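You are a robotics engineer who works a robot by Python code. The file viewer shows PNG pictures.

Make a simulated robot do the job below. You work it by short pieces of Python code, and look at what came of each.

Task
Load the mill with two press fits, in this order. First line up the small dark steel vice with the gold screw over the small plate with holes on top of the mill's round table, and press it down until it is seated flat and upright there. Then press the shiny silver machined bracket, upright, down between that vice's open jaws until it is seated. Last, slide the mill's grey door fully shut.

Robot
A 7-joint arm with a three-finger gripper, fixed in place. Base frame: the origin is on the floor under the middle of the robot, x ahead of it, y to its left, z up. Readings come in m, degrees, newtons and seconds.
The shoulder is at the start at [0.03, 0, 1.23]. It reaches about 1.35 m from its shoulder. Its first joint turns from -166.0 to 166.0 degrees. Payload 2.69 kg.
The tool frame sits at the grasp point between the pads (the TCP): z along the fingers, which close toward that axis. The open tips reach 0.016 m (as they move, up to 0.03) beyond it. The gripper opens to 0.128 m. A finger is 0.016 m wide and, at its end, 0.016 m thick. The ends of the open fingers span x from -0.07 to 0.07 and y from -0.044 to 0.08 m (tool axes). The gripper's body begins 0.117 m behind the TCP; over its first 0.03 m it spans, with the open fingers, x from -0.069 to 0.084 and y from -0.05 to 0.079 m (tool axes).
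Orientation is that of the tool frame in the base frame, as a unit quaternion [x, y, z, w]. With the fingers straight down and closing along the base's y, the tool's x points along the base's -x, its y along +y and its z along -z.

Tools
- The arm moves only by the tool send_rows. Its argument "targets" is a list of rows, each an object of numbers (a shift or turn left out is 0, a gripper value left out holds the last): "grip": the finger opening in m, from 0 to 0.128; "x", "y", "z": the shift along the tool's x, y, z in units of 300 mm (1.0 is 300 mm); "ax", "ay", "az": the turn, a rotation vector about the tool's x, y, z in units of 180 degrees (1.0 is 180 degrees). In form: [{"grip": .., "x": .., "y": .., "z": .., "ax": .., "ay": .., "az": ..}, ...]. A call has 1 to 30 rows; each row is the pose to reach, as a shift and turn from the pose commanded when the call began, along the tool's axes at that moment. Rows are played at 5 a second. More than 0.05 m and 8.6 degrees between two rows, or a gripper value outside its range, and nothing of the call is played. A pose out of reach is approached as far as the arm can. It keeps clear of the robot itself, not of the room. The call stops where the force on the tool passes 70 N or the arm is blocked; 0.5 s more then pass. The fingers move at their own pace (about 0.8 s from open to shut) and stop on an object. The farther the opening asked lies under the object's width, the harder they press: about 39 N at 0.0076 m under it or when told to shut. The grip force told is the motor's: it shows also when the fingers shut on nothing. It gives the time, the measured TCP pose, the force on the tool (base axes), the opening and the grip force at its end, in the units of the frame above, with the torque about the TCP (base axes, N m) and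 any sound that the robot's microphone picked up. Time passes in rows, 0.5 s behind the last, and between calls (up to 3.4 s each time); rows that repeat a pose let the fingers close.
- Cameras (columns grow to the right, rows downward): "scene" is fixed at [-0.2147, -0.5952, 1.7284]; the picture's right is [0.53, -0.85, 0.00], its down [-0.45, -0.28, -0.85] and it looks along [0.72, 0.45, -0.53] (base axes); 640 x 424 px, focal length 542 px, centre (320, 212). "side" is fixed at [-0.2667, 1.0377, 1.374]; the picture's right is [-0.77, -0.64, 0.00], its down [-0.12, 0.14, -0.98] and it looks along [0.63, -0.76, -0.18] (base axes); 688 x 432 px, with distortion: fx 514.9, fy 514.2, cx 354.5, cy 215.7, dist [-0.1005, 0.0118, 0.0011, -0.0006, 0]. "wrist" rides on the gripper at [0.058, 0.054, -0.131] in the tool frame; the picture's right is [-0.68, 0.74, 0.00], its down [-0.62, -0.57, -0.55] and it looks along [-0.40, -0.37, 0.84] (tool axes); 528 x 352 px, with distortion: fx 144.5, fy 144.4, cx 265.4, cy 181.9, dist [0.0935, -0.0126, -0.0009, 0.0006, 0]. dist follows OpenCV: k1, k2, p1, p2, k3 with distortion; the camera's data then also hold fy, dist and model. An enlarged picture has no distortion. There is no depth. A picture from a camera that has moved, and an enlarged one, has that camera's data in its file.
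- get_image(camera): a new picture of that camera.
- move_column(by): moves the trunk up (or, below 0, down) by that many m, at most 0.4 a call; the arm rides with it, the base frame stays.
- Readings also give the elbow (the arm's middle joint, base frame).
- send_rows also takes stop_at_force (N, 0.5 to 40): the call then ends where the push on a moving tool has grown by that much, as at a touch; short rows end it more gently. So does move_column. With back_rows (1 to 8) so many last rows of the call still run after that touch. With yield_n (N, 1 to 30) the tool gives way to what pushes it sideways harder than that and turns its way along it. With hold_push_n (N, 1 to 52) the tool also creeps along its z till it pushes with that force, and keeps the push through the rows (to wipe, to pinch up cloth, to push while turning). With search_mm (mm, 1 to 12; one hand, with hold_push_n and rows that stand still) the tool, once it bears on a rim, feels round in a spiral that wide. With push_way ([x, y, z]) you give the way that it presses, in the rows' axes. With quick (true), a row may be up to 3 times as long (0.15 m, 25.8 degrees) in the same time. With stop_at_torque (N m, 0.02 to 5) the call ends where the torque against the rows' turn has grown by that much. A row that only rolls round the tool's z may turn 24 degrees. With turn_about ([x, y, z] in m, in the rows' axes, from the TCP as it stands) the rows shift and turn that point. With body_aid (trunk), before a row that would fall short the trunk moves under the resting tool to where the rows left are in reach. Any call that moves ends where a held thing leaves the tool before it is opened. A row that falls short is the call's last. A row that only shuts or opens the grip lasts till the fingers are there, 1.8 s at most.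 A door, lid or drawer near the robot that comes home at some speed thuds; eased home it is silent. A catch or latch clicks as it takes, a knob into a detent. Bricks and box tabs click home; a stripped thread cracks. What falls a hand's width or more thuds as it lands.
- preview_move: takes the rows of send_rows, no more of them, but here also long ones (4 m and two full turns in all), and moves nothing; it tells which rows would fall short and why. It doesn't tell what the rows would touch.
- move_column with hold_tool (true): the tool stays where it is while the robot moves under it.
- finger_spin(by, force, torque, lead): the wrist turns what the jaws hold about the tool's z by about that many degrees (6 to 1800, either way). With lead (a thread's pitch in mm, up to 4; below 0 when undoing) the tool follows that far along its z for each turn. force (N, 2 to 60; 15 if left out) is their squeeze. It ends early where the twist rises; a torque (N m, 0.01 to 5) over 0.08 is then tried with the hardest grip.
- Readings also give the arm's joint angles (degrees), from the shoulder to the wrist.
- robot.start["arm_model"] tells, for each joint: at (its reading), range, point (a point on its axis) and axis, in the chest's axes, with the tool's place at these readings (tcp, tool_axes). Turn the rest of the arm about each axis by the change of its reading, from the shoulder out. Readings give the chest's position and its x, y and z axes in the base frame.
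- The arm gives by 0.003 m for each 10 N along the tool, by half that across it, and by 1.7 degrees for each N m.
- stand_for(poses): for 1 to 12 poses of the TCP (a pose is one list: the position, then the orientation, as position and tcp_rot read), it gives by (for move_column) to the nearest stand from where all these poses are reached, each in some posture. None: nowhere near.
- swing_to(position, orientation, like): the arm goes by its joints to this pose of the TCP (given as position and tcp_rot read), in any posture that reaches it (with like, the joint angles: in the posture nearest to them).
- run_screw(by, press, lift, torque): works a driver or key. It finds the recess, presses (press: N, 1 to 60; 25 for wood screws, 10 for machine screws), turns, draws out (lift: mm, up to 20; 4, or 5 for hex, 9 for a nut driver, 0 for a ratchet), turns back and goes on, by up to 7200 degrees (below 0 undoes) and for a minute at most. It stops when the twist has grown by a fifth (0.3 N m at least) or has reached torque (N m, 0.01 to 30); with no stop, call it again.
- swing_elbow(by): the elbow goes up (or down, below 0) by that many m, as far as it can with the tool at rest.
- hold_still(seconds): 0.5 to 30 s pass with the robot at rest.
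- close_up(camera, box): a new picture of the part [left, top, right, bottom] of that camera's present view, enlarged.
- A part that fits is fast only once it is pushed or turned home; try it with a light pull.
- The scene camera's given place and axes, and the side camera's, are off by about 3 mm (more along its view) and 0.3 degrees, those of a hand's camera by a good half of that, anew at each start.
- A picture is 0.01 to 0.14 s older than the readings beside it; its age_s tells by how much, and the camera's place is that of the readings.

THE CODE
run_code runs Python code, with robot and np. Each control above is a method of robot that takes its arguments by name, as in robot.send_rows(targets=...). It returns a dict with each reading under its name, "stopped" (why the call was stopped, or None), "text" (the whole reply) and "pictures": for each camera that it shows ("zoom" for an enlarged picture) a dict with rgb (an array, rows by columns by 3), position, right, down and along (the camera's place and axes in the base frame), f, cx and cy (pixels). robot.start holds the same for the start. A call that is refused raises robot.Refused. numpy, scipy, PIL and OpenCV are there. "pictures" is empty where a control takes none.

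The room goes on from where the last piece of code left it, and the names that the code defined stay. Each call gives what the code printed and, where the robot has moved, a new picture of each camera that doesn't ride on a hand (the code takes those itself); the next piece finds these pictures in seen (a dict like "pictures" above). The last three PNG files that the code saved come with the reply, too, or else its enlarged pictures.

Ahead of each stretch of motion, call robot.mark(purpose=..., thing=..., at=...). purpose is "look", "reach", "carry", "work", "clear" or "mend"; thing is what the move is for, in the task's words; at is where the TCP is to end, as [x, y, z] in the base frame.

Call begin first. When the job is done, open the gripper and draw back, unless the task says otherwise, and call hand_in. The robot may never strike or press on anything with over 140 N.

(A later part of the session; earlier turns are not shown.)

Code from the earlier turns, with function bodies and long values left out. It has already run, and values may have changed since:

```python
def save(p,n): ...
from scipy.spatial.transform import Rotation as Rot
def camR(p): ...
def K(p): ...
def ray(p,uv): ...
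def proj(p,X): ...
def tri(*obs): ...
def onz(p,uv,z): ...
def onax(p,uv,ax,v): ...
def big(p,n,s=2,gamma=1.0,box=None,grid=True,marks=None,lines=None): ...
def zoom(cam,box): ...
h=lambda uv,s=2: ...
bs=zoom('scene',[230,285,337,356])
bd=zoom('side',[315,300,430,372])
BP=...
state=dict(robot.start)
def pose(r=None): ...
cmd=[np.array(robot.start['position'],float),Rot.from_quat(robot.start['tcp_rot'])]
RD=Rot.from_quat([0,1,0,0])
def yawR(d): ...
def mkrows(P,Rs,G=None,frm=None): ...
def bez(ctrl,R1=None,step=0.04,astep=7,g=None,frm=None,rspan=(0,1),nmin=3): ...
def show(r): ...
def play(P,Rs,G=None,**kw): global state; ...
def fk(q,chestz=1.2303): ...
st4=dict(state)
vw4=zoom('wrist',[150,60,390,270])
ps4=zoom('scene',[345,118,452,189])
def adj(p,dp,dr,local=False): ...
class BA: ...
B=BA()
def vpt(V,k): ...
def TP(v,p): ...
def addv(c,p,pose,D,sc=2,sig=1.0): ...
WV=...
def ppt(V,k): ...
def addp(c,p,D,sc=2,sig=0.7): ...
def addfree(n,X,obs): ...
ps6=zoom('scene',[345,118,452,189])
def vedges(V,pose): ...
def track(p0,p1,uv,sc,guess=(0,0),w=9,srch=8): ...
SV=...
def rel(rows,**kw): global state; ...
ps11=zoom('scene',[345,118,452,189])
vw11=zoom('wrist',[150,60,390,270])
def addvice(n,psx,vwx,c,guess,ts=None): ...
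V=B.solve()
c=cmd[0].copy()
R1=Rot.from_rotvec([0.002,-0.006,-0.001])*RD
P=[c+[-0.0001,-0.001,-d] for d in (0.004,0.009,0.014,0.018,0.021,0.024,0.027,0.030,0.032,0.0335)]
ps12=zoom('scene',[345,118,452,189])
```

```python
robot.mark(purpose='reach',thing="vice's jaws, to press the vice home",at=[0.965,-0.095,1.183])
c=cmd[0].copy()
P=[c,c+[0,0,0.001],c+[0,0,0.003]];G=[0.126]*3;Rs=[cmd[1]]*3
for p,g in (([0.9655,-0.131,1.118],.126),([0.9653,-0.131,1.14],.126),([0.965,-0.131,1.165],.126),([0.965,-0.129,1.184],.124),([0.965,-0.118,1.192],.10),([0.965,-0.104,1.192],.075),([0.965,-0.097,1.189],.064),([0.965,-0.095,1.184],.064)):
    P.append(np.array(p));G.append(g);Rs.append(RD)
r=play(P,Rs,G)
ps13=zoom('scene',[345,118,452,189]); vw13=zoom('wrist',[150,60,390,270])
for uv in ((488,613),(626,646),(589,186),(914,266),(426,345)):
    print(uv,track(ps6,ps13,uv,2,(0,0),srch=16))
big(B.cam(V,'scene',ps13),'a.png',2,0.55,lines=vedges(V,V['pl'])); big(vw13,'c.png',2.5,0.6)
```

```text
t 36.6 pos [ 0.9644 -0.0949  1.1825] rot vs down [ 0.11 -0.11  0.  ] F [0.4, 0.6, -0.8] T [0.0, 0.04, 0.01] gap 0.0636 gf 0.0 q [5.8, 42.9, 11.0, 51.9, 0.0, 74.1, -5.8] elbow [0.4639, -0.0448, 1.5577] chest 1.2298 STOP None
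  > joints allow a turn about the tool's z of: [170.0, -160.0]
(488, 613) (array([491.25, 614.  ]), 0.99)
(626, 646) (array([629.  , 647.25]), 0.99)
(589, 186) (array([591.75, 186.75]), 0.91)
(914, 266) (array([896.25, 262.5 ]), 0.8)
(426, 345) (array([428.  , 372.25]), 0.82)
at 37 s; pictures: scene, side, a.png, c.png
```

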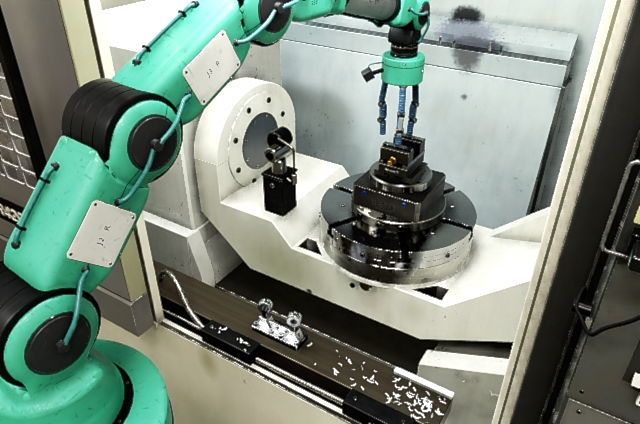

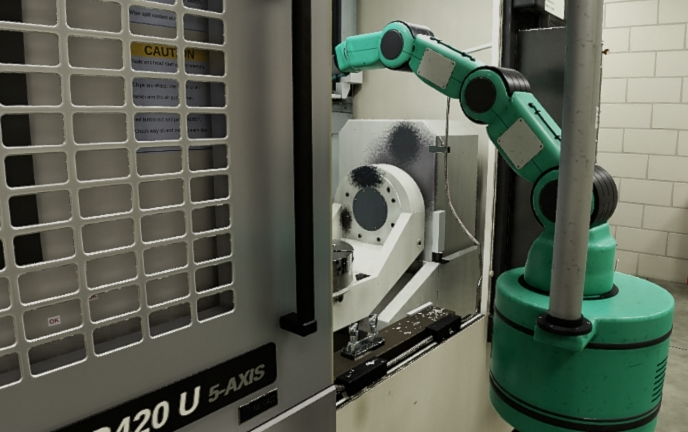

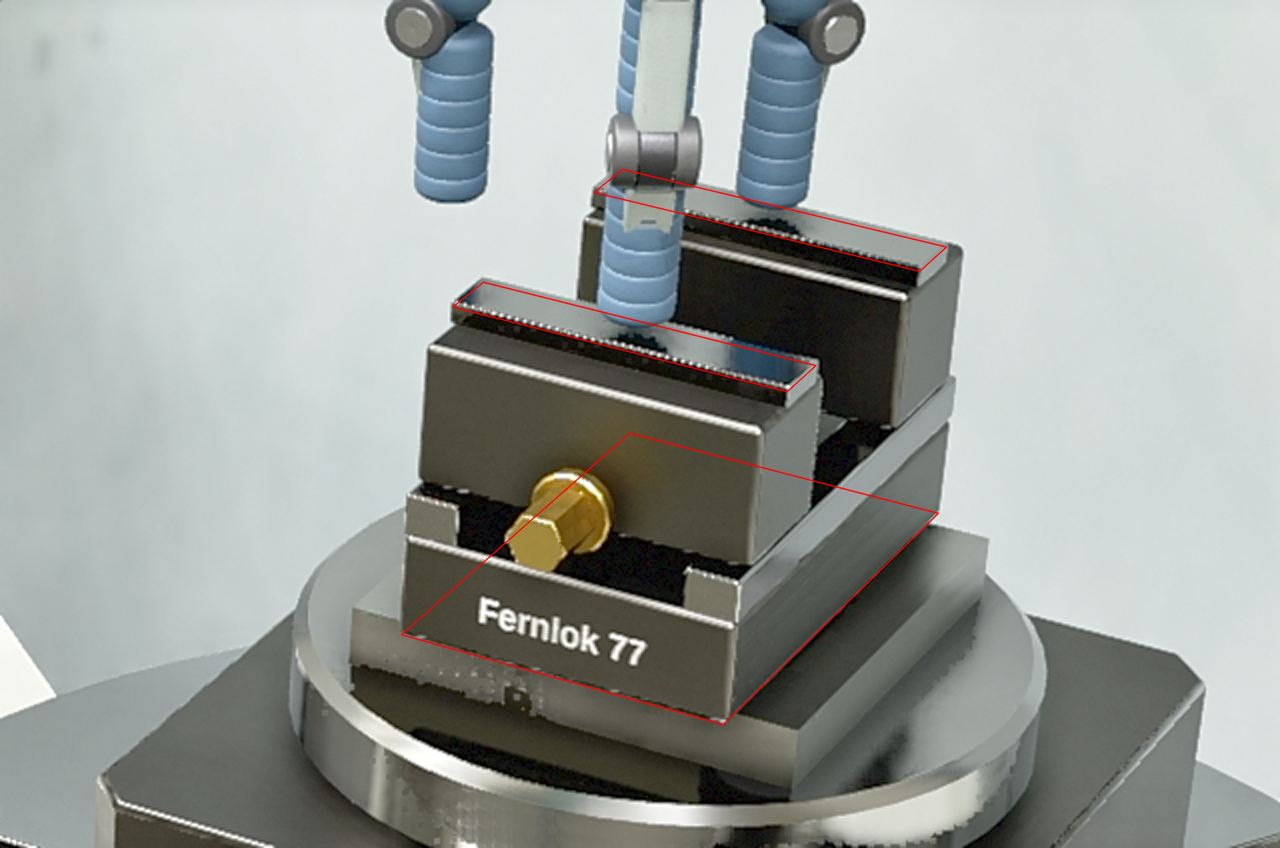

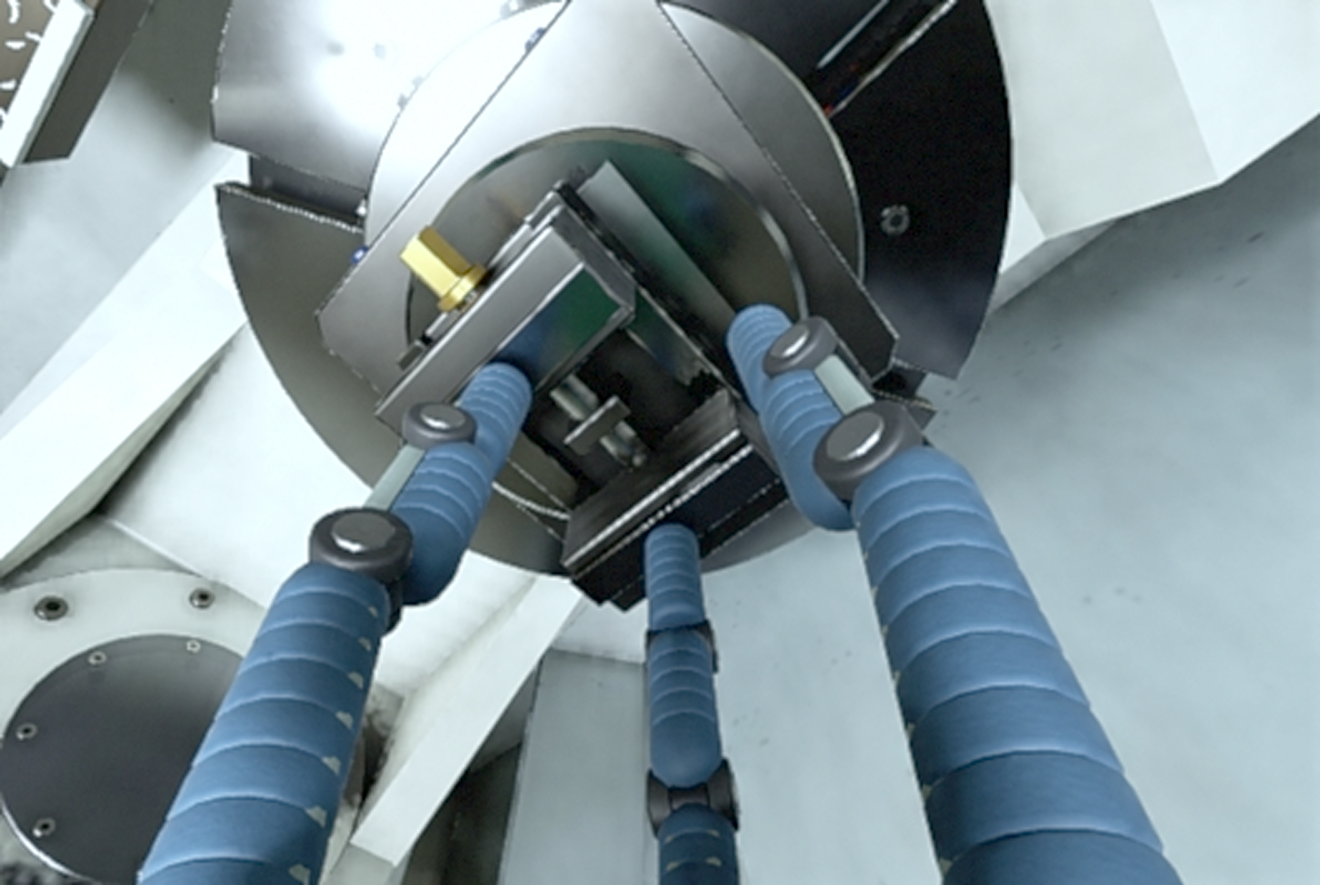

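```python
robot.mark(purpose='work',thing='press the vice home on the plate',at=[0.965,-0.095,1.177])
r=rel([dict(z=0.0)]*14,hold_push_n=52)
ps14=zoom('scene',[345,118,452,189])
for uv in ((491,614),(629,647),(918,267),(429,346),(738,583)):
    print(uv,track(ps13,ps14,uv,2,(0,0),srch=5))
big(B.cam(V,'scene',ps14),'a.png',2,0.55,lines=vedges(V,V['pl']))
```

```text
t 39.6 pos [ 0.9648 -0.0938  1.179 ] rot vs down [-1.6  -0.23  0.  ] F [-5.6, 2.7, 51.6] T [-0.86, 0.74, -0.06] gap 0.0663 gf 7.4 q [5.3, 43.5, 11.1, 51.6, -1.7, 73.7, -4.8] elbow [0.4693, -0.042, 1.556] chest 1.2301 STOP None
  > mean force: [-3.56, 1.89, 38.72]
(491, 614) (array([491., 614.]), 1.0)
(629, 647) (array([629., 647.]), 1.0)
(918, 267) (array([918., 267.]), 1.0)
(429, 346) (array([429., 346.]), 1.0)
(738, 583) (array([738., 583.]), 1.0)
at 40 s; pictures: scene, side, a.png
```

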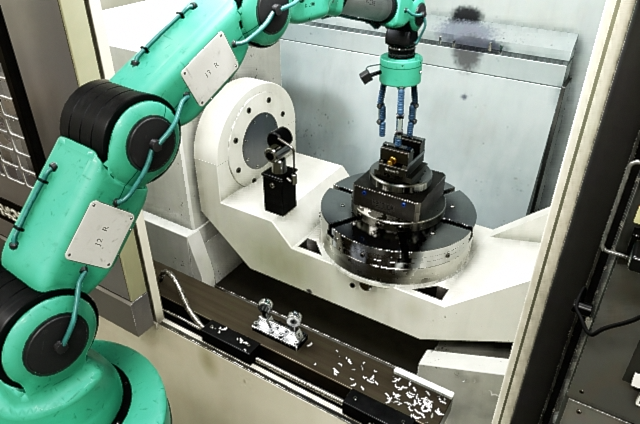

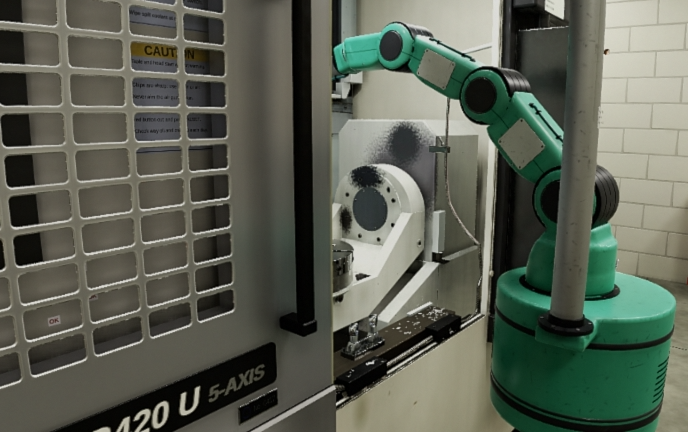

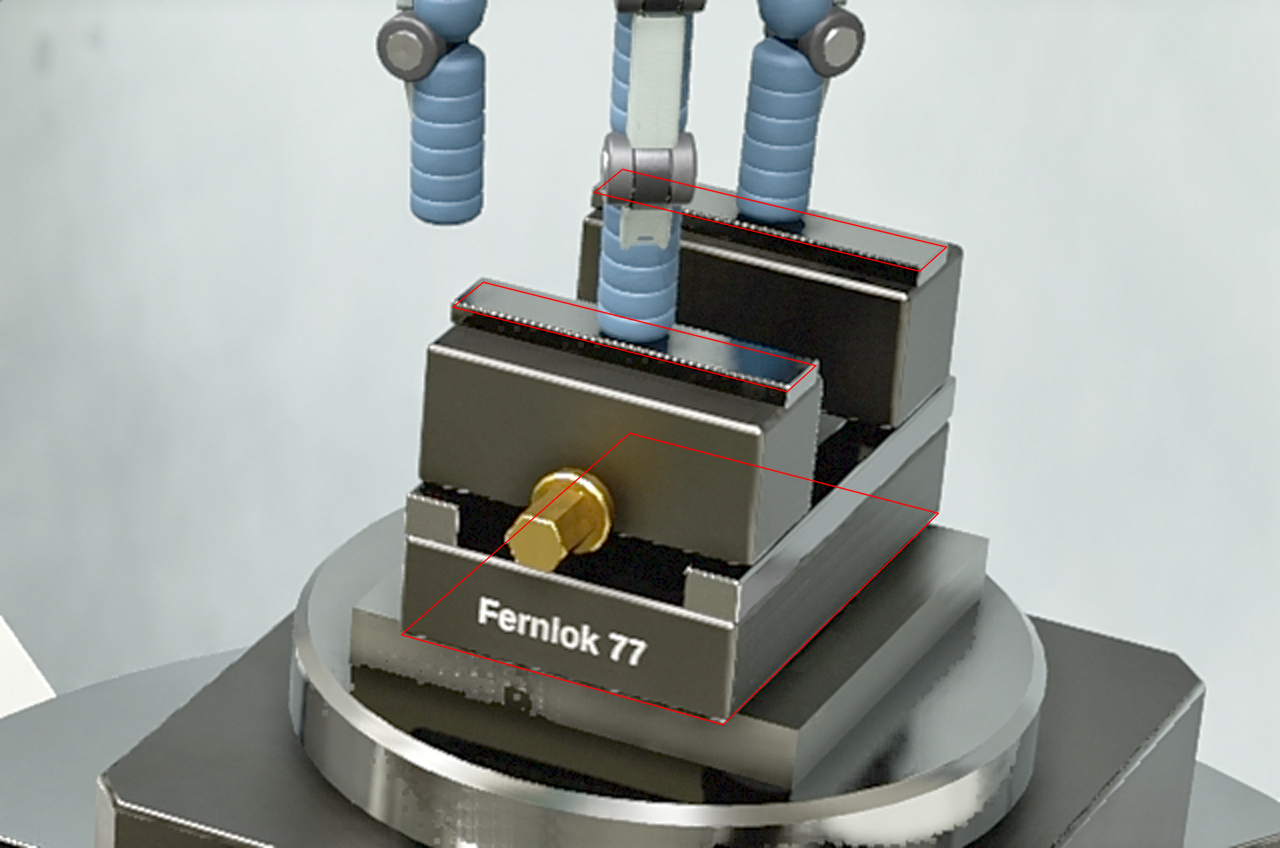

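```python
cmd[:]=[np.array([0.965,-0.095,1.148]),RD]
RB=yawR(-30)
P0=[np.array([0.965,-0.095,z]) for z in (1.158,1.175,1.195)]
P,Rs,G=bez([[0.955,-0.093,1.25],[0.62,-0.02,1.27],[0.5727,0,1.08],[0.5727,-0.0003,0.84]],RB,step=0.045,frm=[P0[-1],RD],rspan=(0.1,0.8))
G=[None]*5+[0.10]*(len(P)-5)
P=P0+P[1:];Rs=[RD]*3+Rs[1:];G=[None]*3+G[1:]
print(np.round(P,3)); pv=robot.preview_move(targets=mkrows(P,Rs))['text']; print(pv)
assert 'every row' in pv
robot.mark(purpose='reach',thing='shiny silver bracket',at=[0.5727,0,0.789])
r=play(P,Rs,G); st15=dict(state)
bs15=zoom('scene',[225,272,332,343]); bd15=zoom('side',[310,295,425,367]); bw15=zoom('wrist',[150,60,390,270])
big(bs15,'a.png',2,0.7); big(bd15,'b.png',2,0.55); big(bw15,'c.png',2.5,0.8)
```

```text
[[ 0.965 -0.095  1.158]
 [ 0.965 -0.095  1.175]
 [ 0.965 -0.095  1.195]
 [ 0.954 -0.093  1.209]
 [ 0.934 -0.088  1.218]
 [ 0.905 -0.082  1.225]
 [ 0.865 -0.073  1.227]
 [ 0.822 -0.063  1.224]
 [ 0.779 -0.053  1.215]
 [ 0.738 -0.043  1.2  ]
 [ 0.7   -0.034  1.179]
 [ 0.666 -0.026  1.152]
 [ 0.637 -0.018  1.118]
 [ 0.614 -0.012  1.08 ]
 [ 0.597 -0.008  1.039]
 [ 0.586 -0.004  0.996]
 [ 0.578 -0.002  0.952]
 [ 0.575 -0.001  0.912]
 [ 0.573 -0.     0.88 ]
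 [ 0.573 -0.     0.858]
 [ 0.573 -0.     0.844]
 [ 0.573 -0.     0.84 ]]
every row is in reach
t 44.4 pos [ 0.5729 -0.0006  0.8382] rot vs down [  0.    -0.12 -30.02] F [-0.3, -0.5, -0.9] T [-0.02, 0.02, 0.0] gap 0.0997 gf 0.0 q [-0.1, 16.6, 44.6, 100.8, -0.1, 18.0, 30.3] elbow [0.3725, -0.0029, 1.5883] chest 1.2297 STOP None
  > joints allow a turn about the tool's z of: [140.0, -200.0]
at 44 s; pictures: scene, side, a.png, b.png, c.png
```

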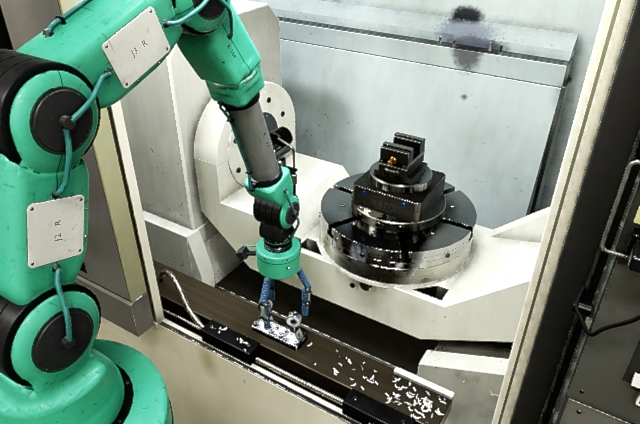

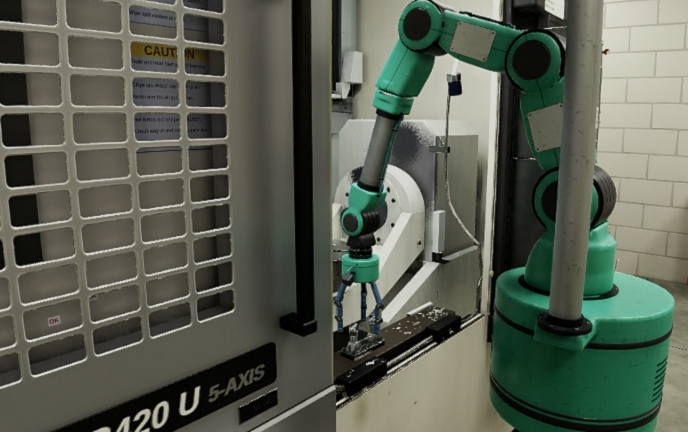

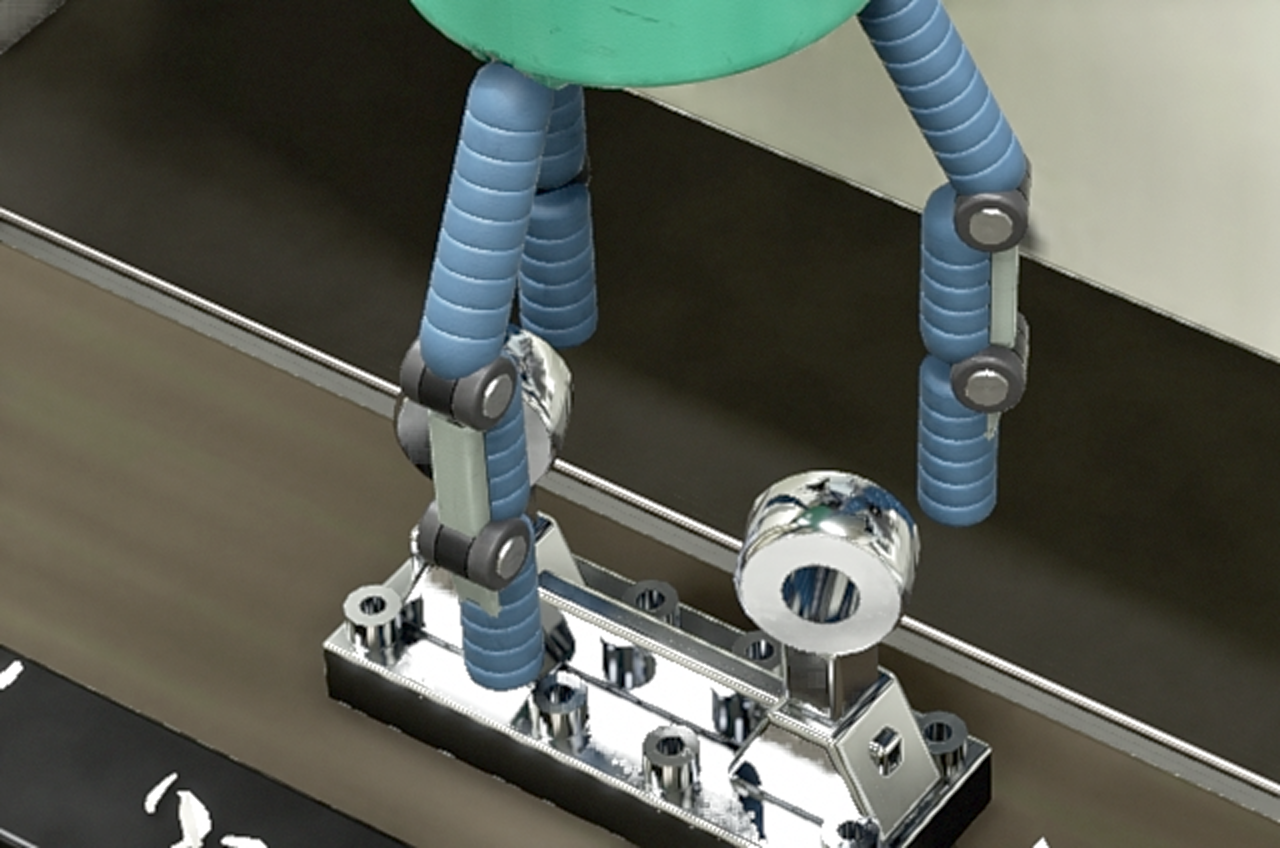

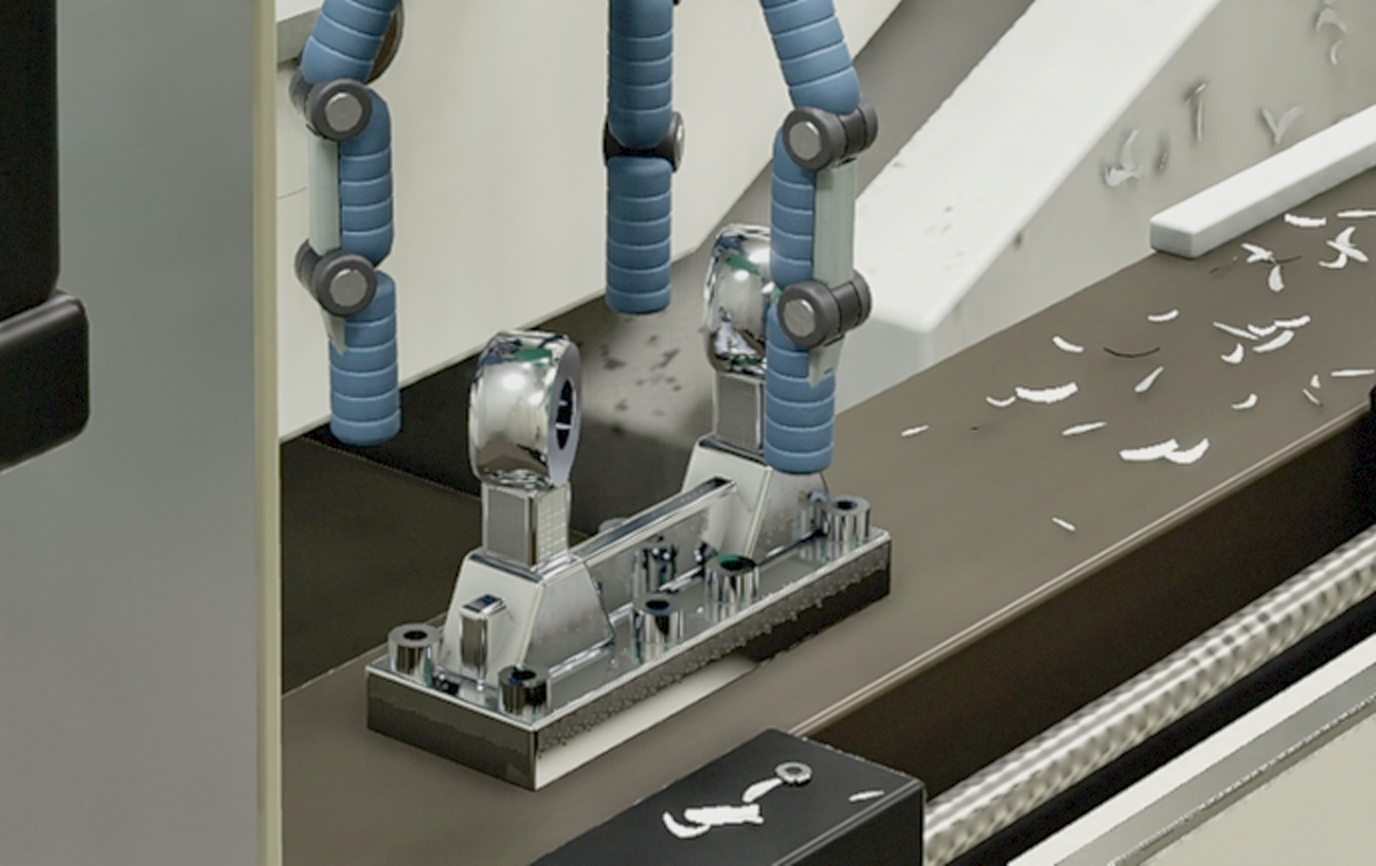

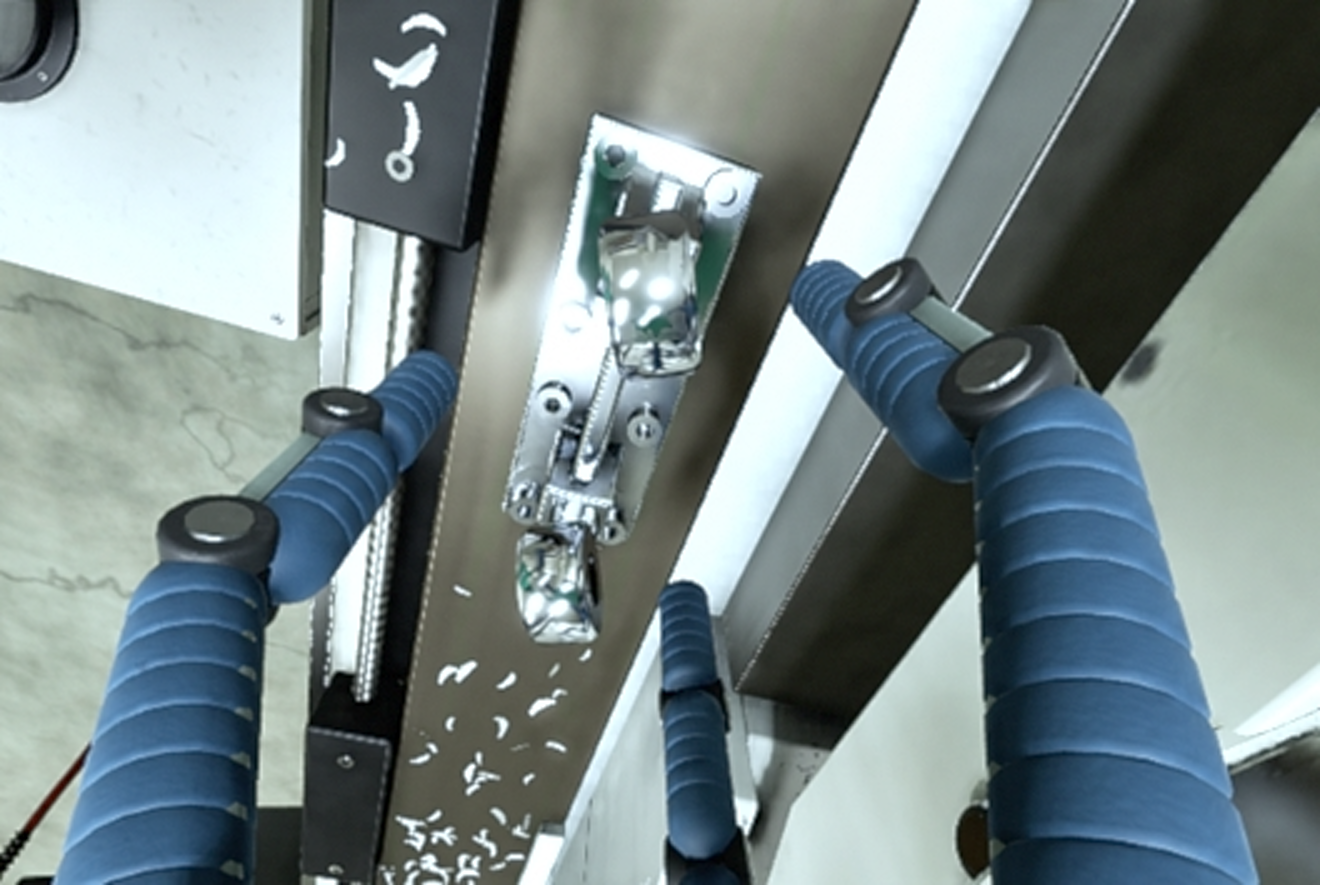

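```python
S=lambda p:B.cam(V,'scene',p); D_=lambda p:B.cam(V,'side',p); W=lambda p:adj(p,V['mount'][:3],V['mount'][3:],True)
Xs=[]
for a,b in (((505,663),(798,462)),((561,322),(366,434)),((957,502),(638,304))):
    X,e=tri((S(bs15),h(a)),(D_(bd15),h(b)));print(X,e);Xs.append(X)
print('tips',np.mean(Xs,0),fk(state['joint angles'],state['chest position'][2])[0])
for k,(a,b) in BP.items(): print(k,tri((S(bs),h(a)),(D_(bd),h(b))))
print('t++',tri((D_(bd),h((308,607))),(W(bw15),h((762,175),2.5))),'t-+',onz(S(bs),h((931,592)),0.7678))
print('ring -',tri((S(bs),h((761,439))),(D_(bd),h((733,247)))),'ring +',tri((S(bs),h((415,283))),(D_(bd),h((505,355)))))
print('ring tops',onax(D_(bd),h((472,277)),0,0.562),onax(D_(bd),h((697,170)),0,0.562))
pe=zoom('scene',[345,118,452,189]); big(S(pe),'a.png',2,0.5)
for uv in ((491,614),(629,647),(918,267),(429,346),(738,583)):
    print(uv,track(ps13,pe,uv,2,(0,0),srch=5))
```

```text
[0.5151 0.0003 0.8146] [0.0002, 0.0002]
[0.6019 0.0503 0.8144] [0.0007, 0.0007]
[ 0.6015 -0.0499  0.8144] [0.0001, 0.0001]
tips [0.5728 0.0003 0.8145] [0.5719 0.0001 0.8375]
t+- (array([0.5377, 0.0668, 0.7674]), [0.0002, 0.0002])
t-- (array([ 0.5378, -0.0669,  0.7679]), [0.0002, 0.0002])
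b-- (array([ 0.5374, -0.0668,  0.7524]), [0.0, 0.0])
b+- (array([0.5378, 0.0666, 0.7519]), [0.0002, 0.0002])
boss+- (array([0.5461, 0.06  , 0.7747]), [0.0, 0.0])
boss-- (array([ 0.5456, -0.0609,  0.7746]), [0.0001, 0.0001])
bossm+ (array([0.5462, 0.0117, 0.7746]), [0.0, 0.0])
bossm- (array([ 0.5462, -0.016 ,  0.7749]), [0.0001, 0.0001])
t++ (array([0.5878, 0.0661, 0.7664]), [0.0002, 0.0002]) t-+ [ 0.586  -0.0675  0.7678]
ring - (array([ 0.5542, -0.0488,  0.8264]), [0.0001, 0.0001]) ring + (array([0.5542, 0.0362, 0.8266]), [0.0001, 0.0001])
ring tops [0.562  0.0386 0.8441] [ 0.562  -0.0448  0.8448]
(491, 614) (array([491., 614.]), 1.0)
(629, 647) (array([629., 647.]), 1.0)
(918, 267) (array([918.  , 267.25]), 1.0)
(429, 346) (array([429., 346.]), 1.0)
(738, 583) (array([738.  , 582.75]), 0.96)
at 44 s; pictures: a.png
```

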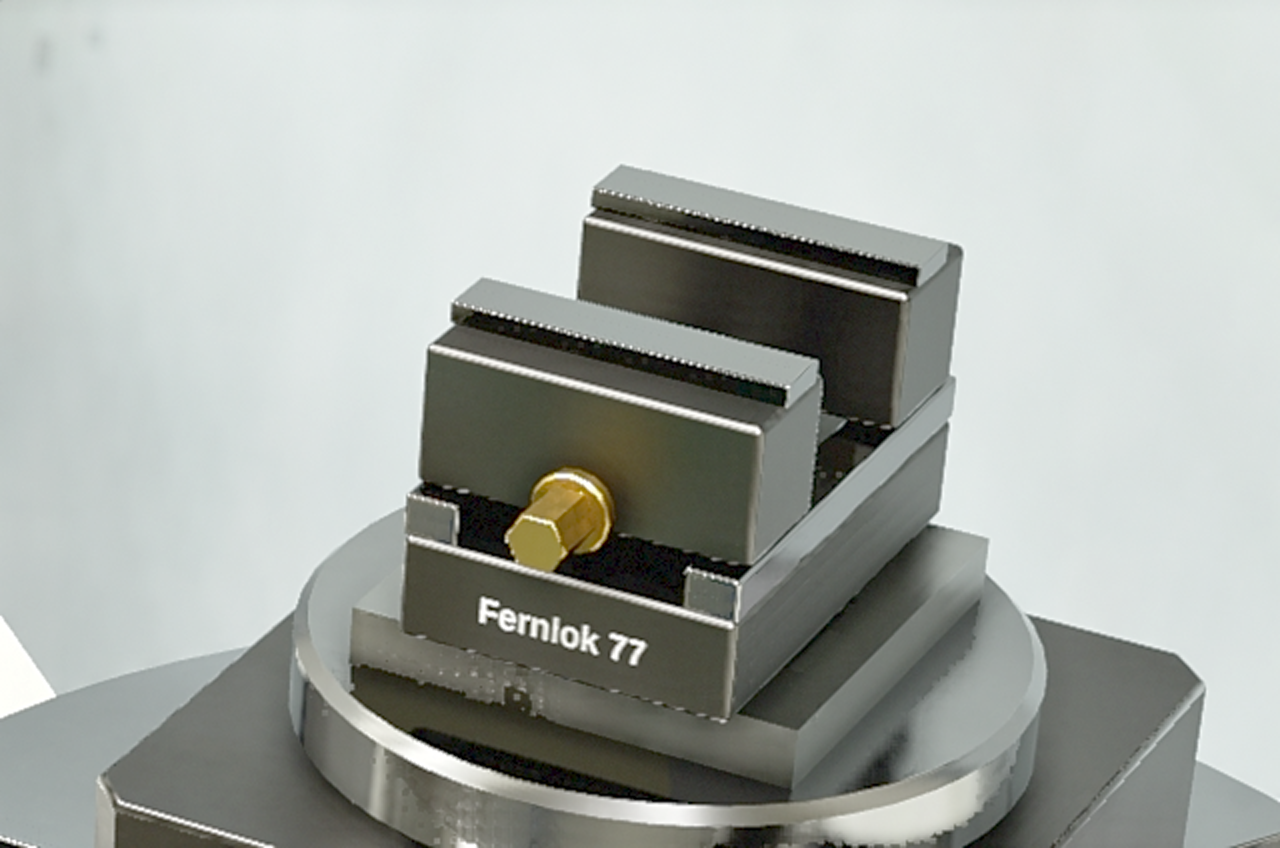

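```python
robot.mark(purpose='reach',thing='shiny silver bracket',at=[0.5727,0,0.787])
cmd[:]=[np.array([0.5726,0.0,0.8383]),RB]
tgt=cmd[0]+[0,-0.0004,-0.0515]
P,Rs,G=bez([tgt],step=0.018)
P+=[P[-1]]*4; Rs+=[Rs[-1]]*4; G+=[0.085,0.072,0.058,0.058]
r=play(P,Rs,G); st16=dict(state)
bs16=zoom('scene',[230,285,337,356]); bd16=zoom('side',[315,300,430,372]); bw16=zoom('wrist',[150,60,390,270])
big(bs16,'a.png',2,0.7); big(bd16,'b.png',2,0.55); big(bw16,'c.png',2.5,0.8)
```

```text
t 47.7 pos [ 0.5716 -0.0018  0.7861] rot vs down [ -0.12   0.   -30.13] F [0.9, 0.9, -0.2] T [-0.02, -0.07, -0.01] gap 0.0705 gf 34.9 q [0.0, 21.4, 46.5, 97.7, -0.4, 14.4, 30.6] elbow [0.4054, 0.001, 1.5501] chest 1.2297 STOP None
  > mean force: [-0.04, -0.4, 1.38]
  > joints allow a turn about the tool's z of: [140.0, -200.0]
at 48 s; pictures: scene, side, a.png, b.png, c.png
```

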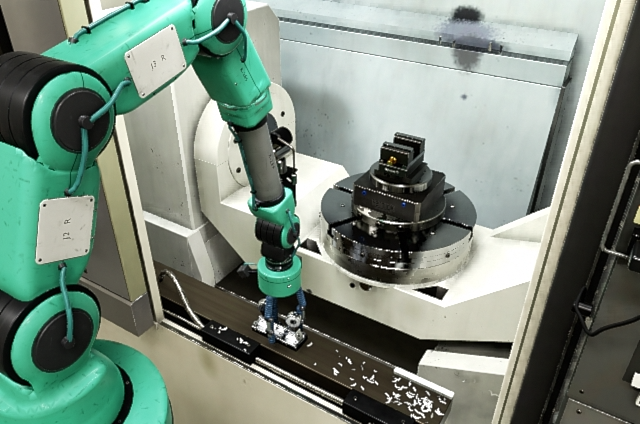

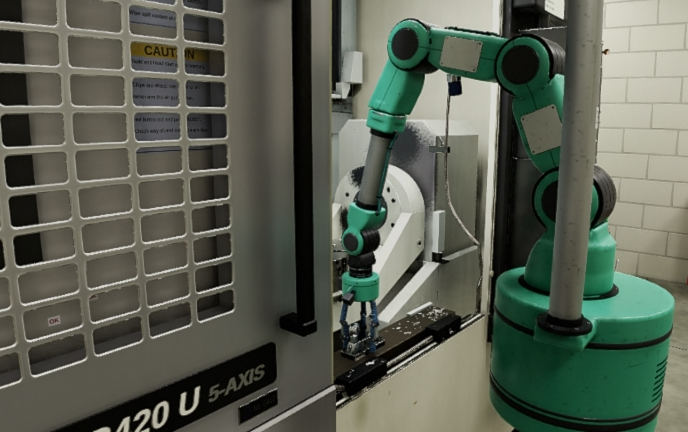

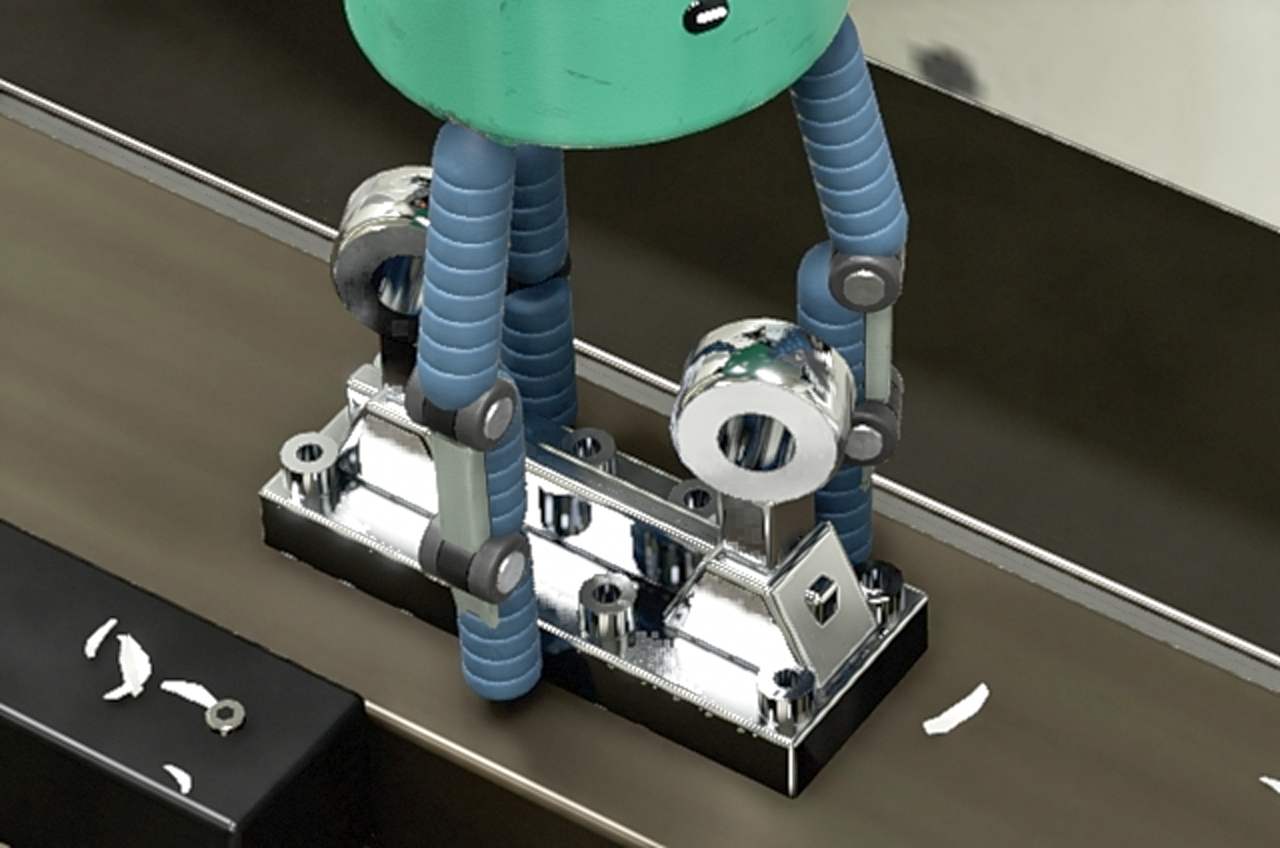

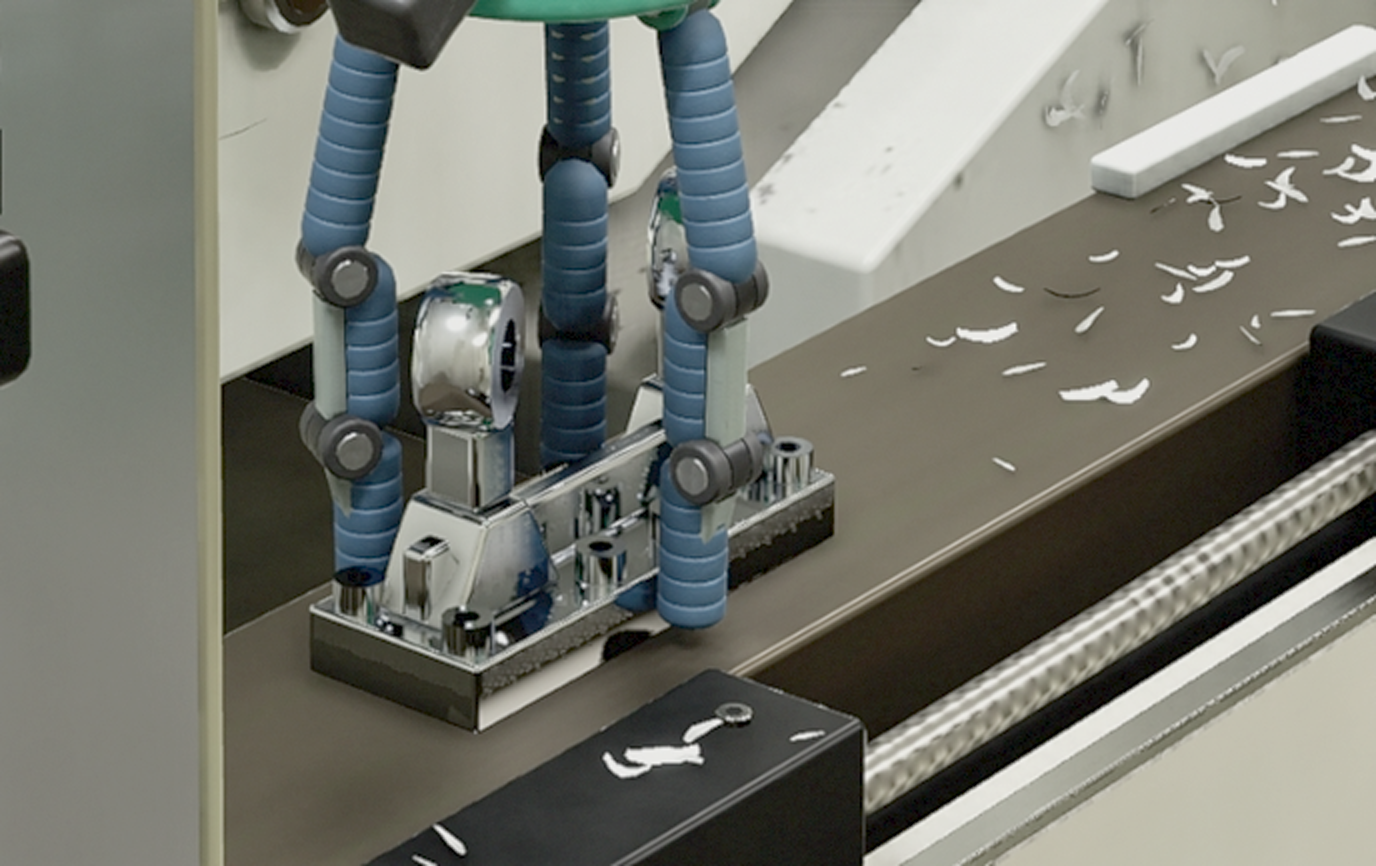

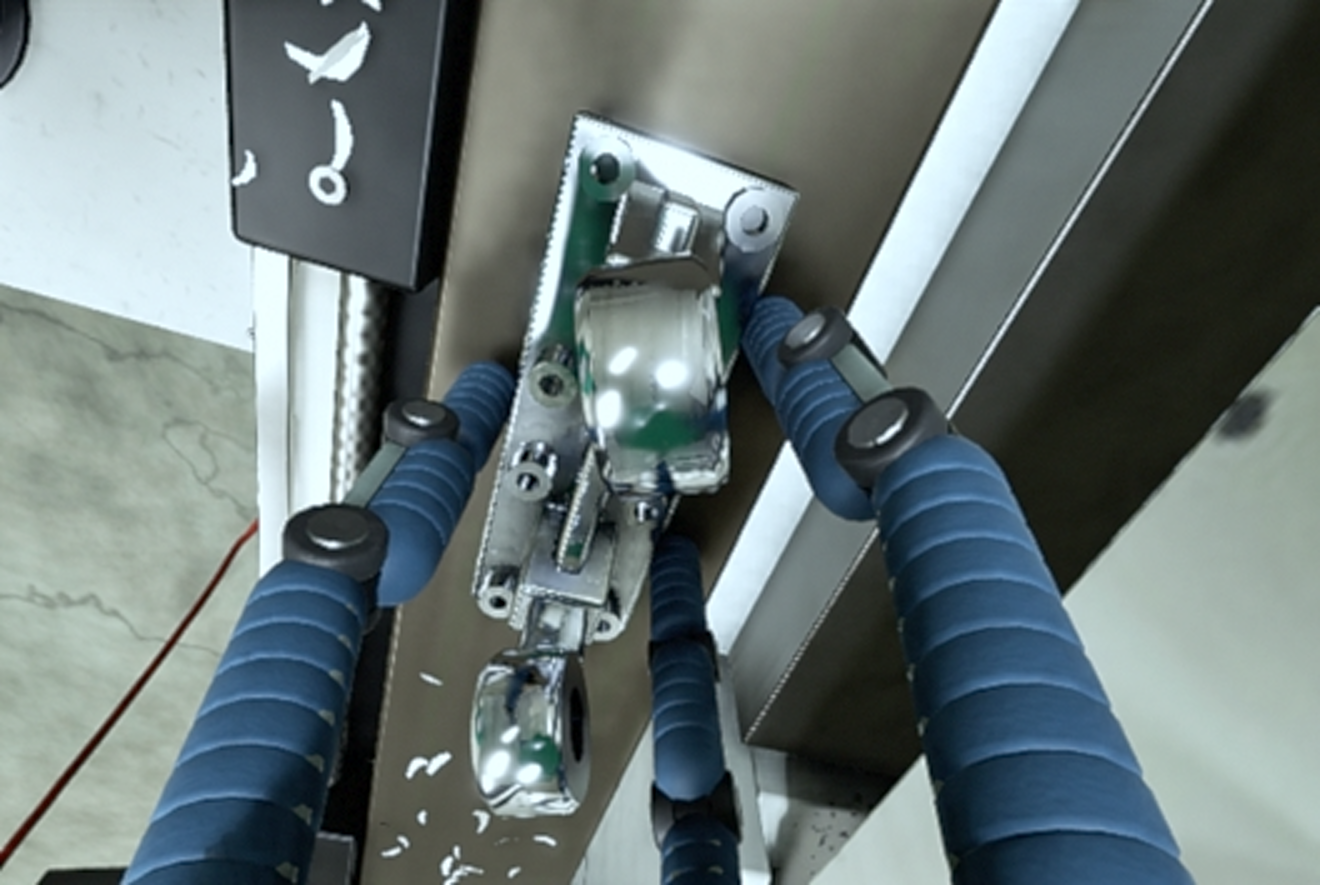

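```python
P,Rs,G=bez([[0.5726,0,1.08],[0.60,-0.01,1.27],[0.90,-0.095,1.265],[0.9765,-0.1148,1.2]],step=0.035)
print(len(P)); print(np.round(P,3)[::2])
pv=robot.preview_move(targets=mkrows(P,Rs))['text']; print(pv)
assert 'every row' in pv and len(P)<=30
robot.mark(purpose='carry',thing='shiny silver bracket',at=[0.976,-0.115,1.2])
r=play(P,Rs,G); st17=dict(state)
bw17=zoom('wrist',[150,60,390,270]); ps17=zoom('scene',[350,92,457,163])
big(ps17,'a.png',2,0.6); big(bw17,'c.png',2.5,0.6)
```

```text
29
[[ 0.573 -0.     0.789]
 [ 0.573 -0.     0.808]
 [ 0.573 -0.001  0.846]
 [ 0.575 -0.001  0.903]
 [ 0.582 -0.003  0.971]
 [ 0.596 -0.007  1.039]
 [ 0.62  -0.014  1.103]
 [ 0.659 -0.026  1.158]
 [ 0.711 -0.041  1.2  ]
 [ 0.772 -0.058  1.225]
 [ 0.838 -0.077  1.235]
 [ 0.9   -0.094  1.23 ]
 [ 0.944 -0.106  1.218]
 [ 0.969 -0.113  1.206]
 [ 0.976 -0.115  1.2  ]]
every row is in reach
t 53.9 pos [ 0.9761 -0.1146  1.1991] rot vs down [  0.    -0.12 -30.02] F [-0.4, 0.1, -3.8] T [0.01, -0.04, -0.02] gap 0.0705 gf 35.1 q [7.0, 45.1, 9.8, 47.8, 0.0, 77.3, 23.2] elbow [0.4729, -0.0538, 1.5485] chest 1.2297 STOP None
  > joints allow a turn about the tool's z of: [150.0, -190.0]
at 54 s; pictures: scene, side, a.png, c.png
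```

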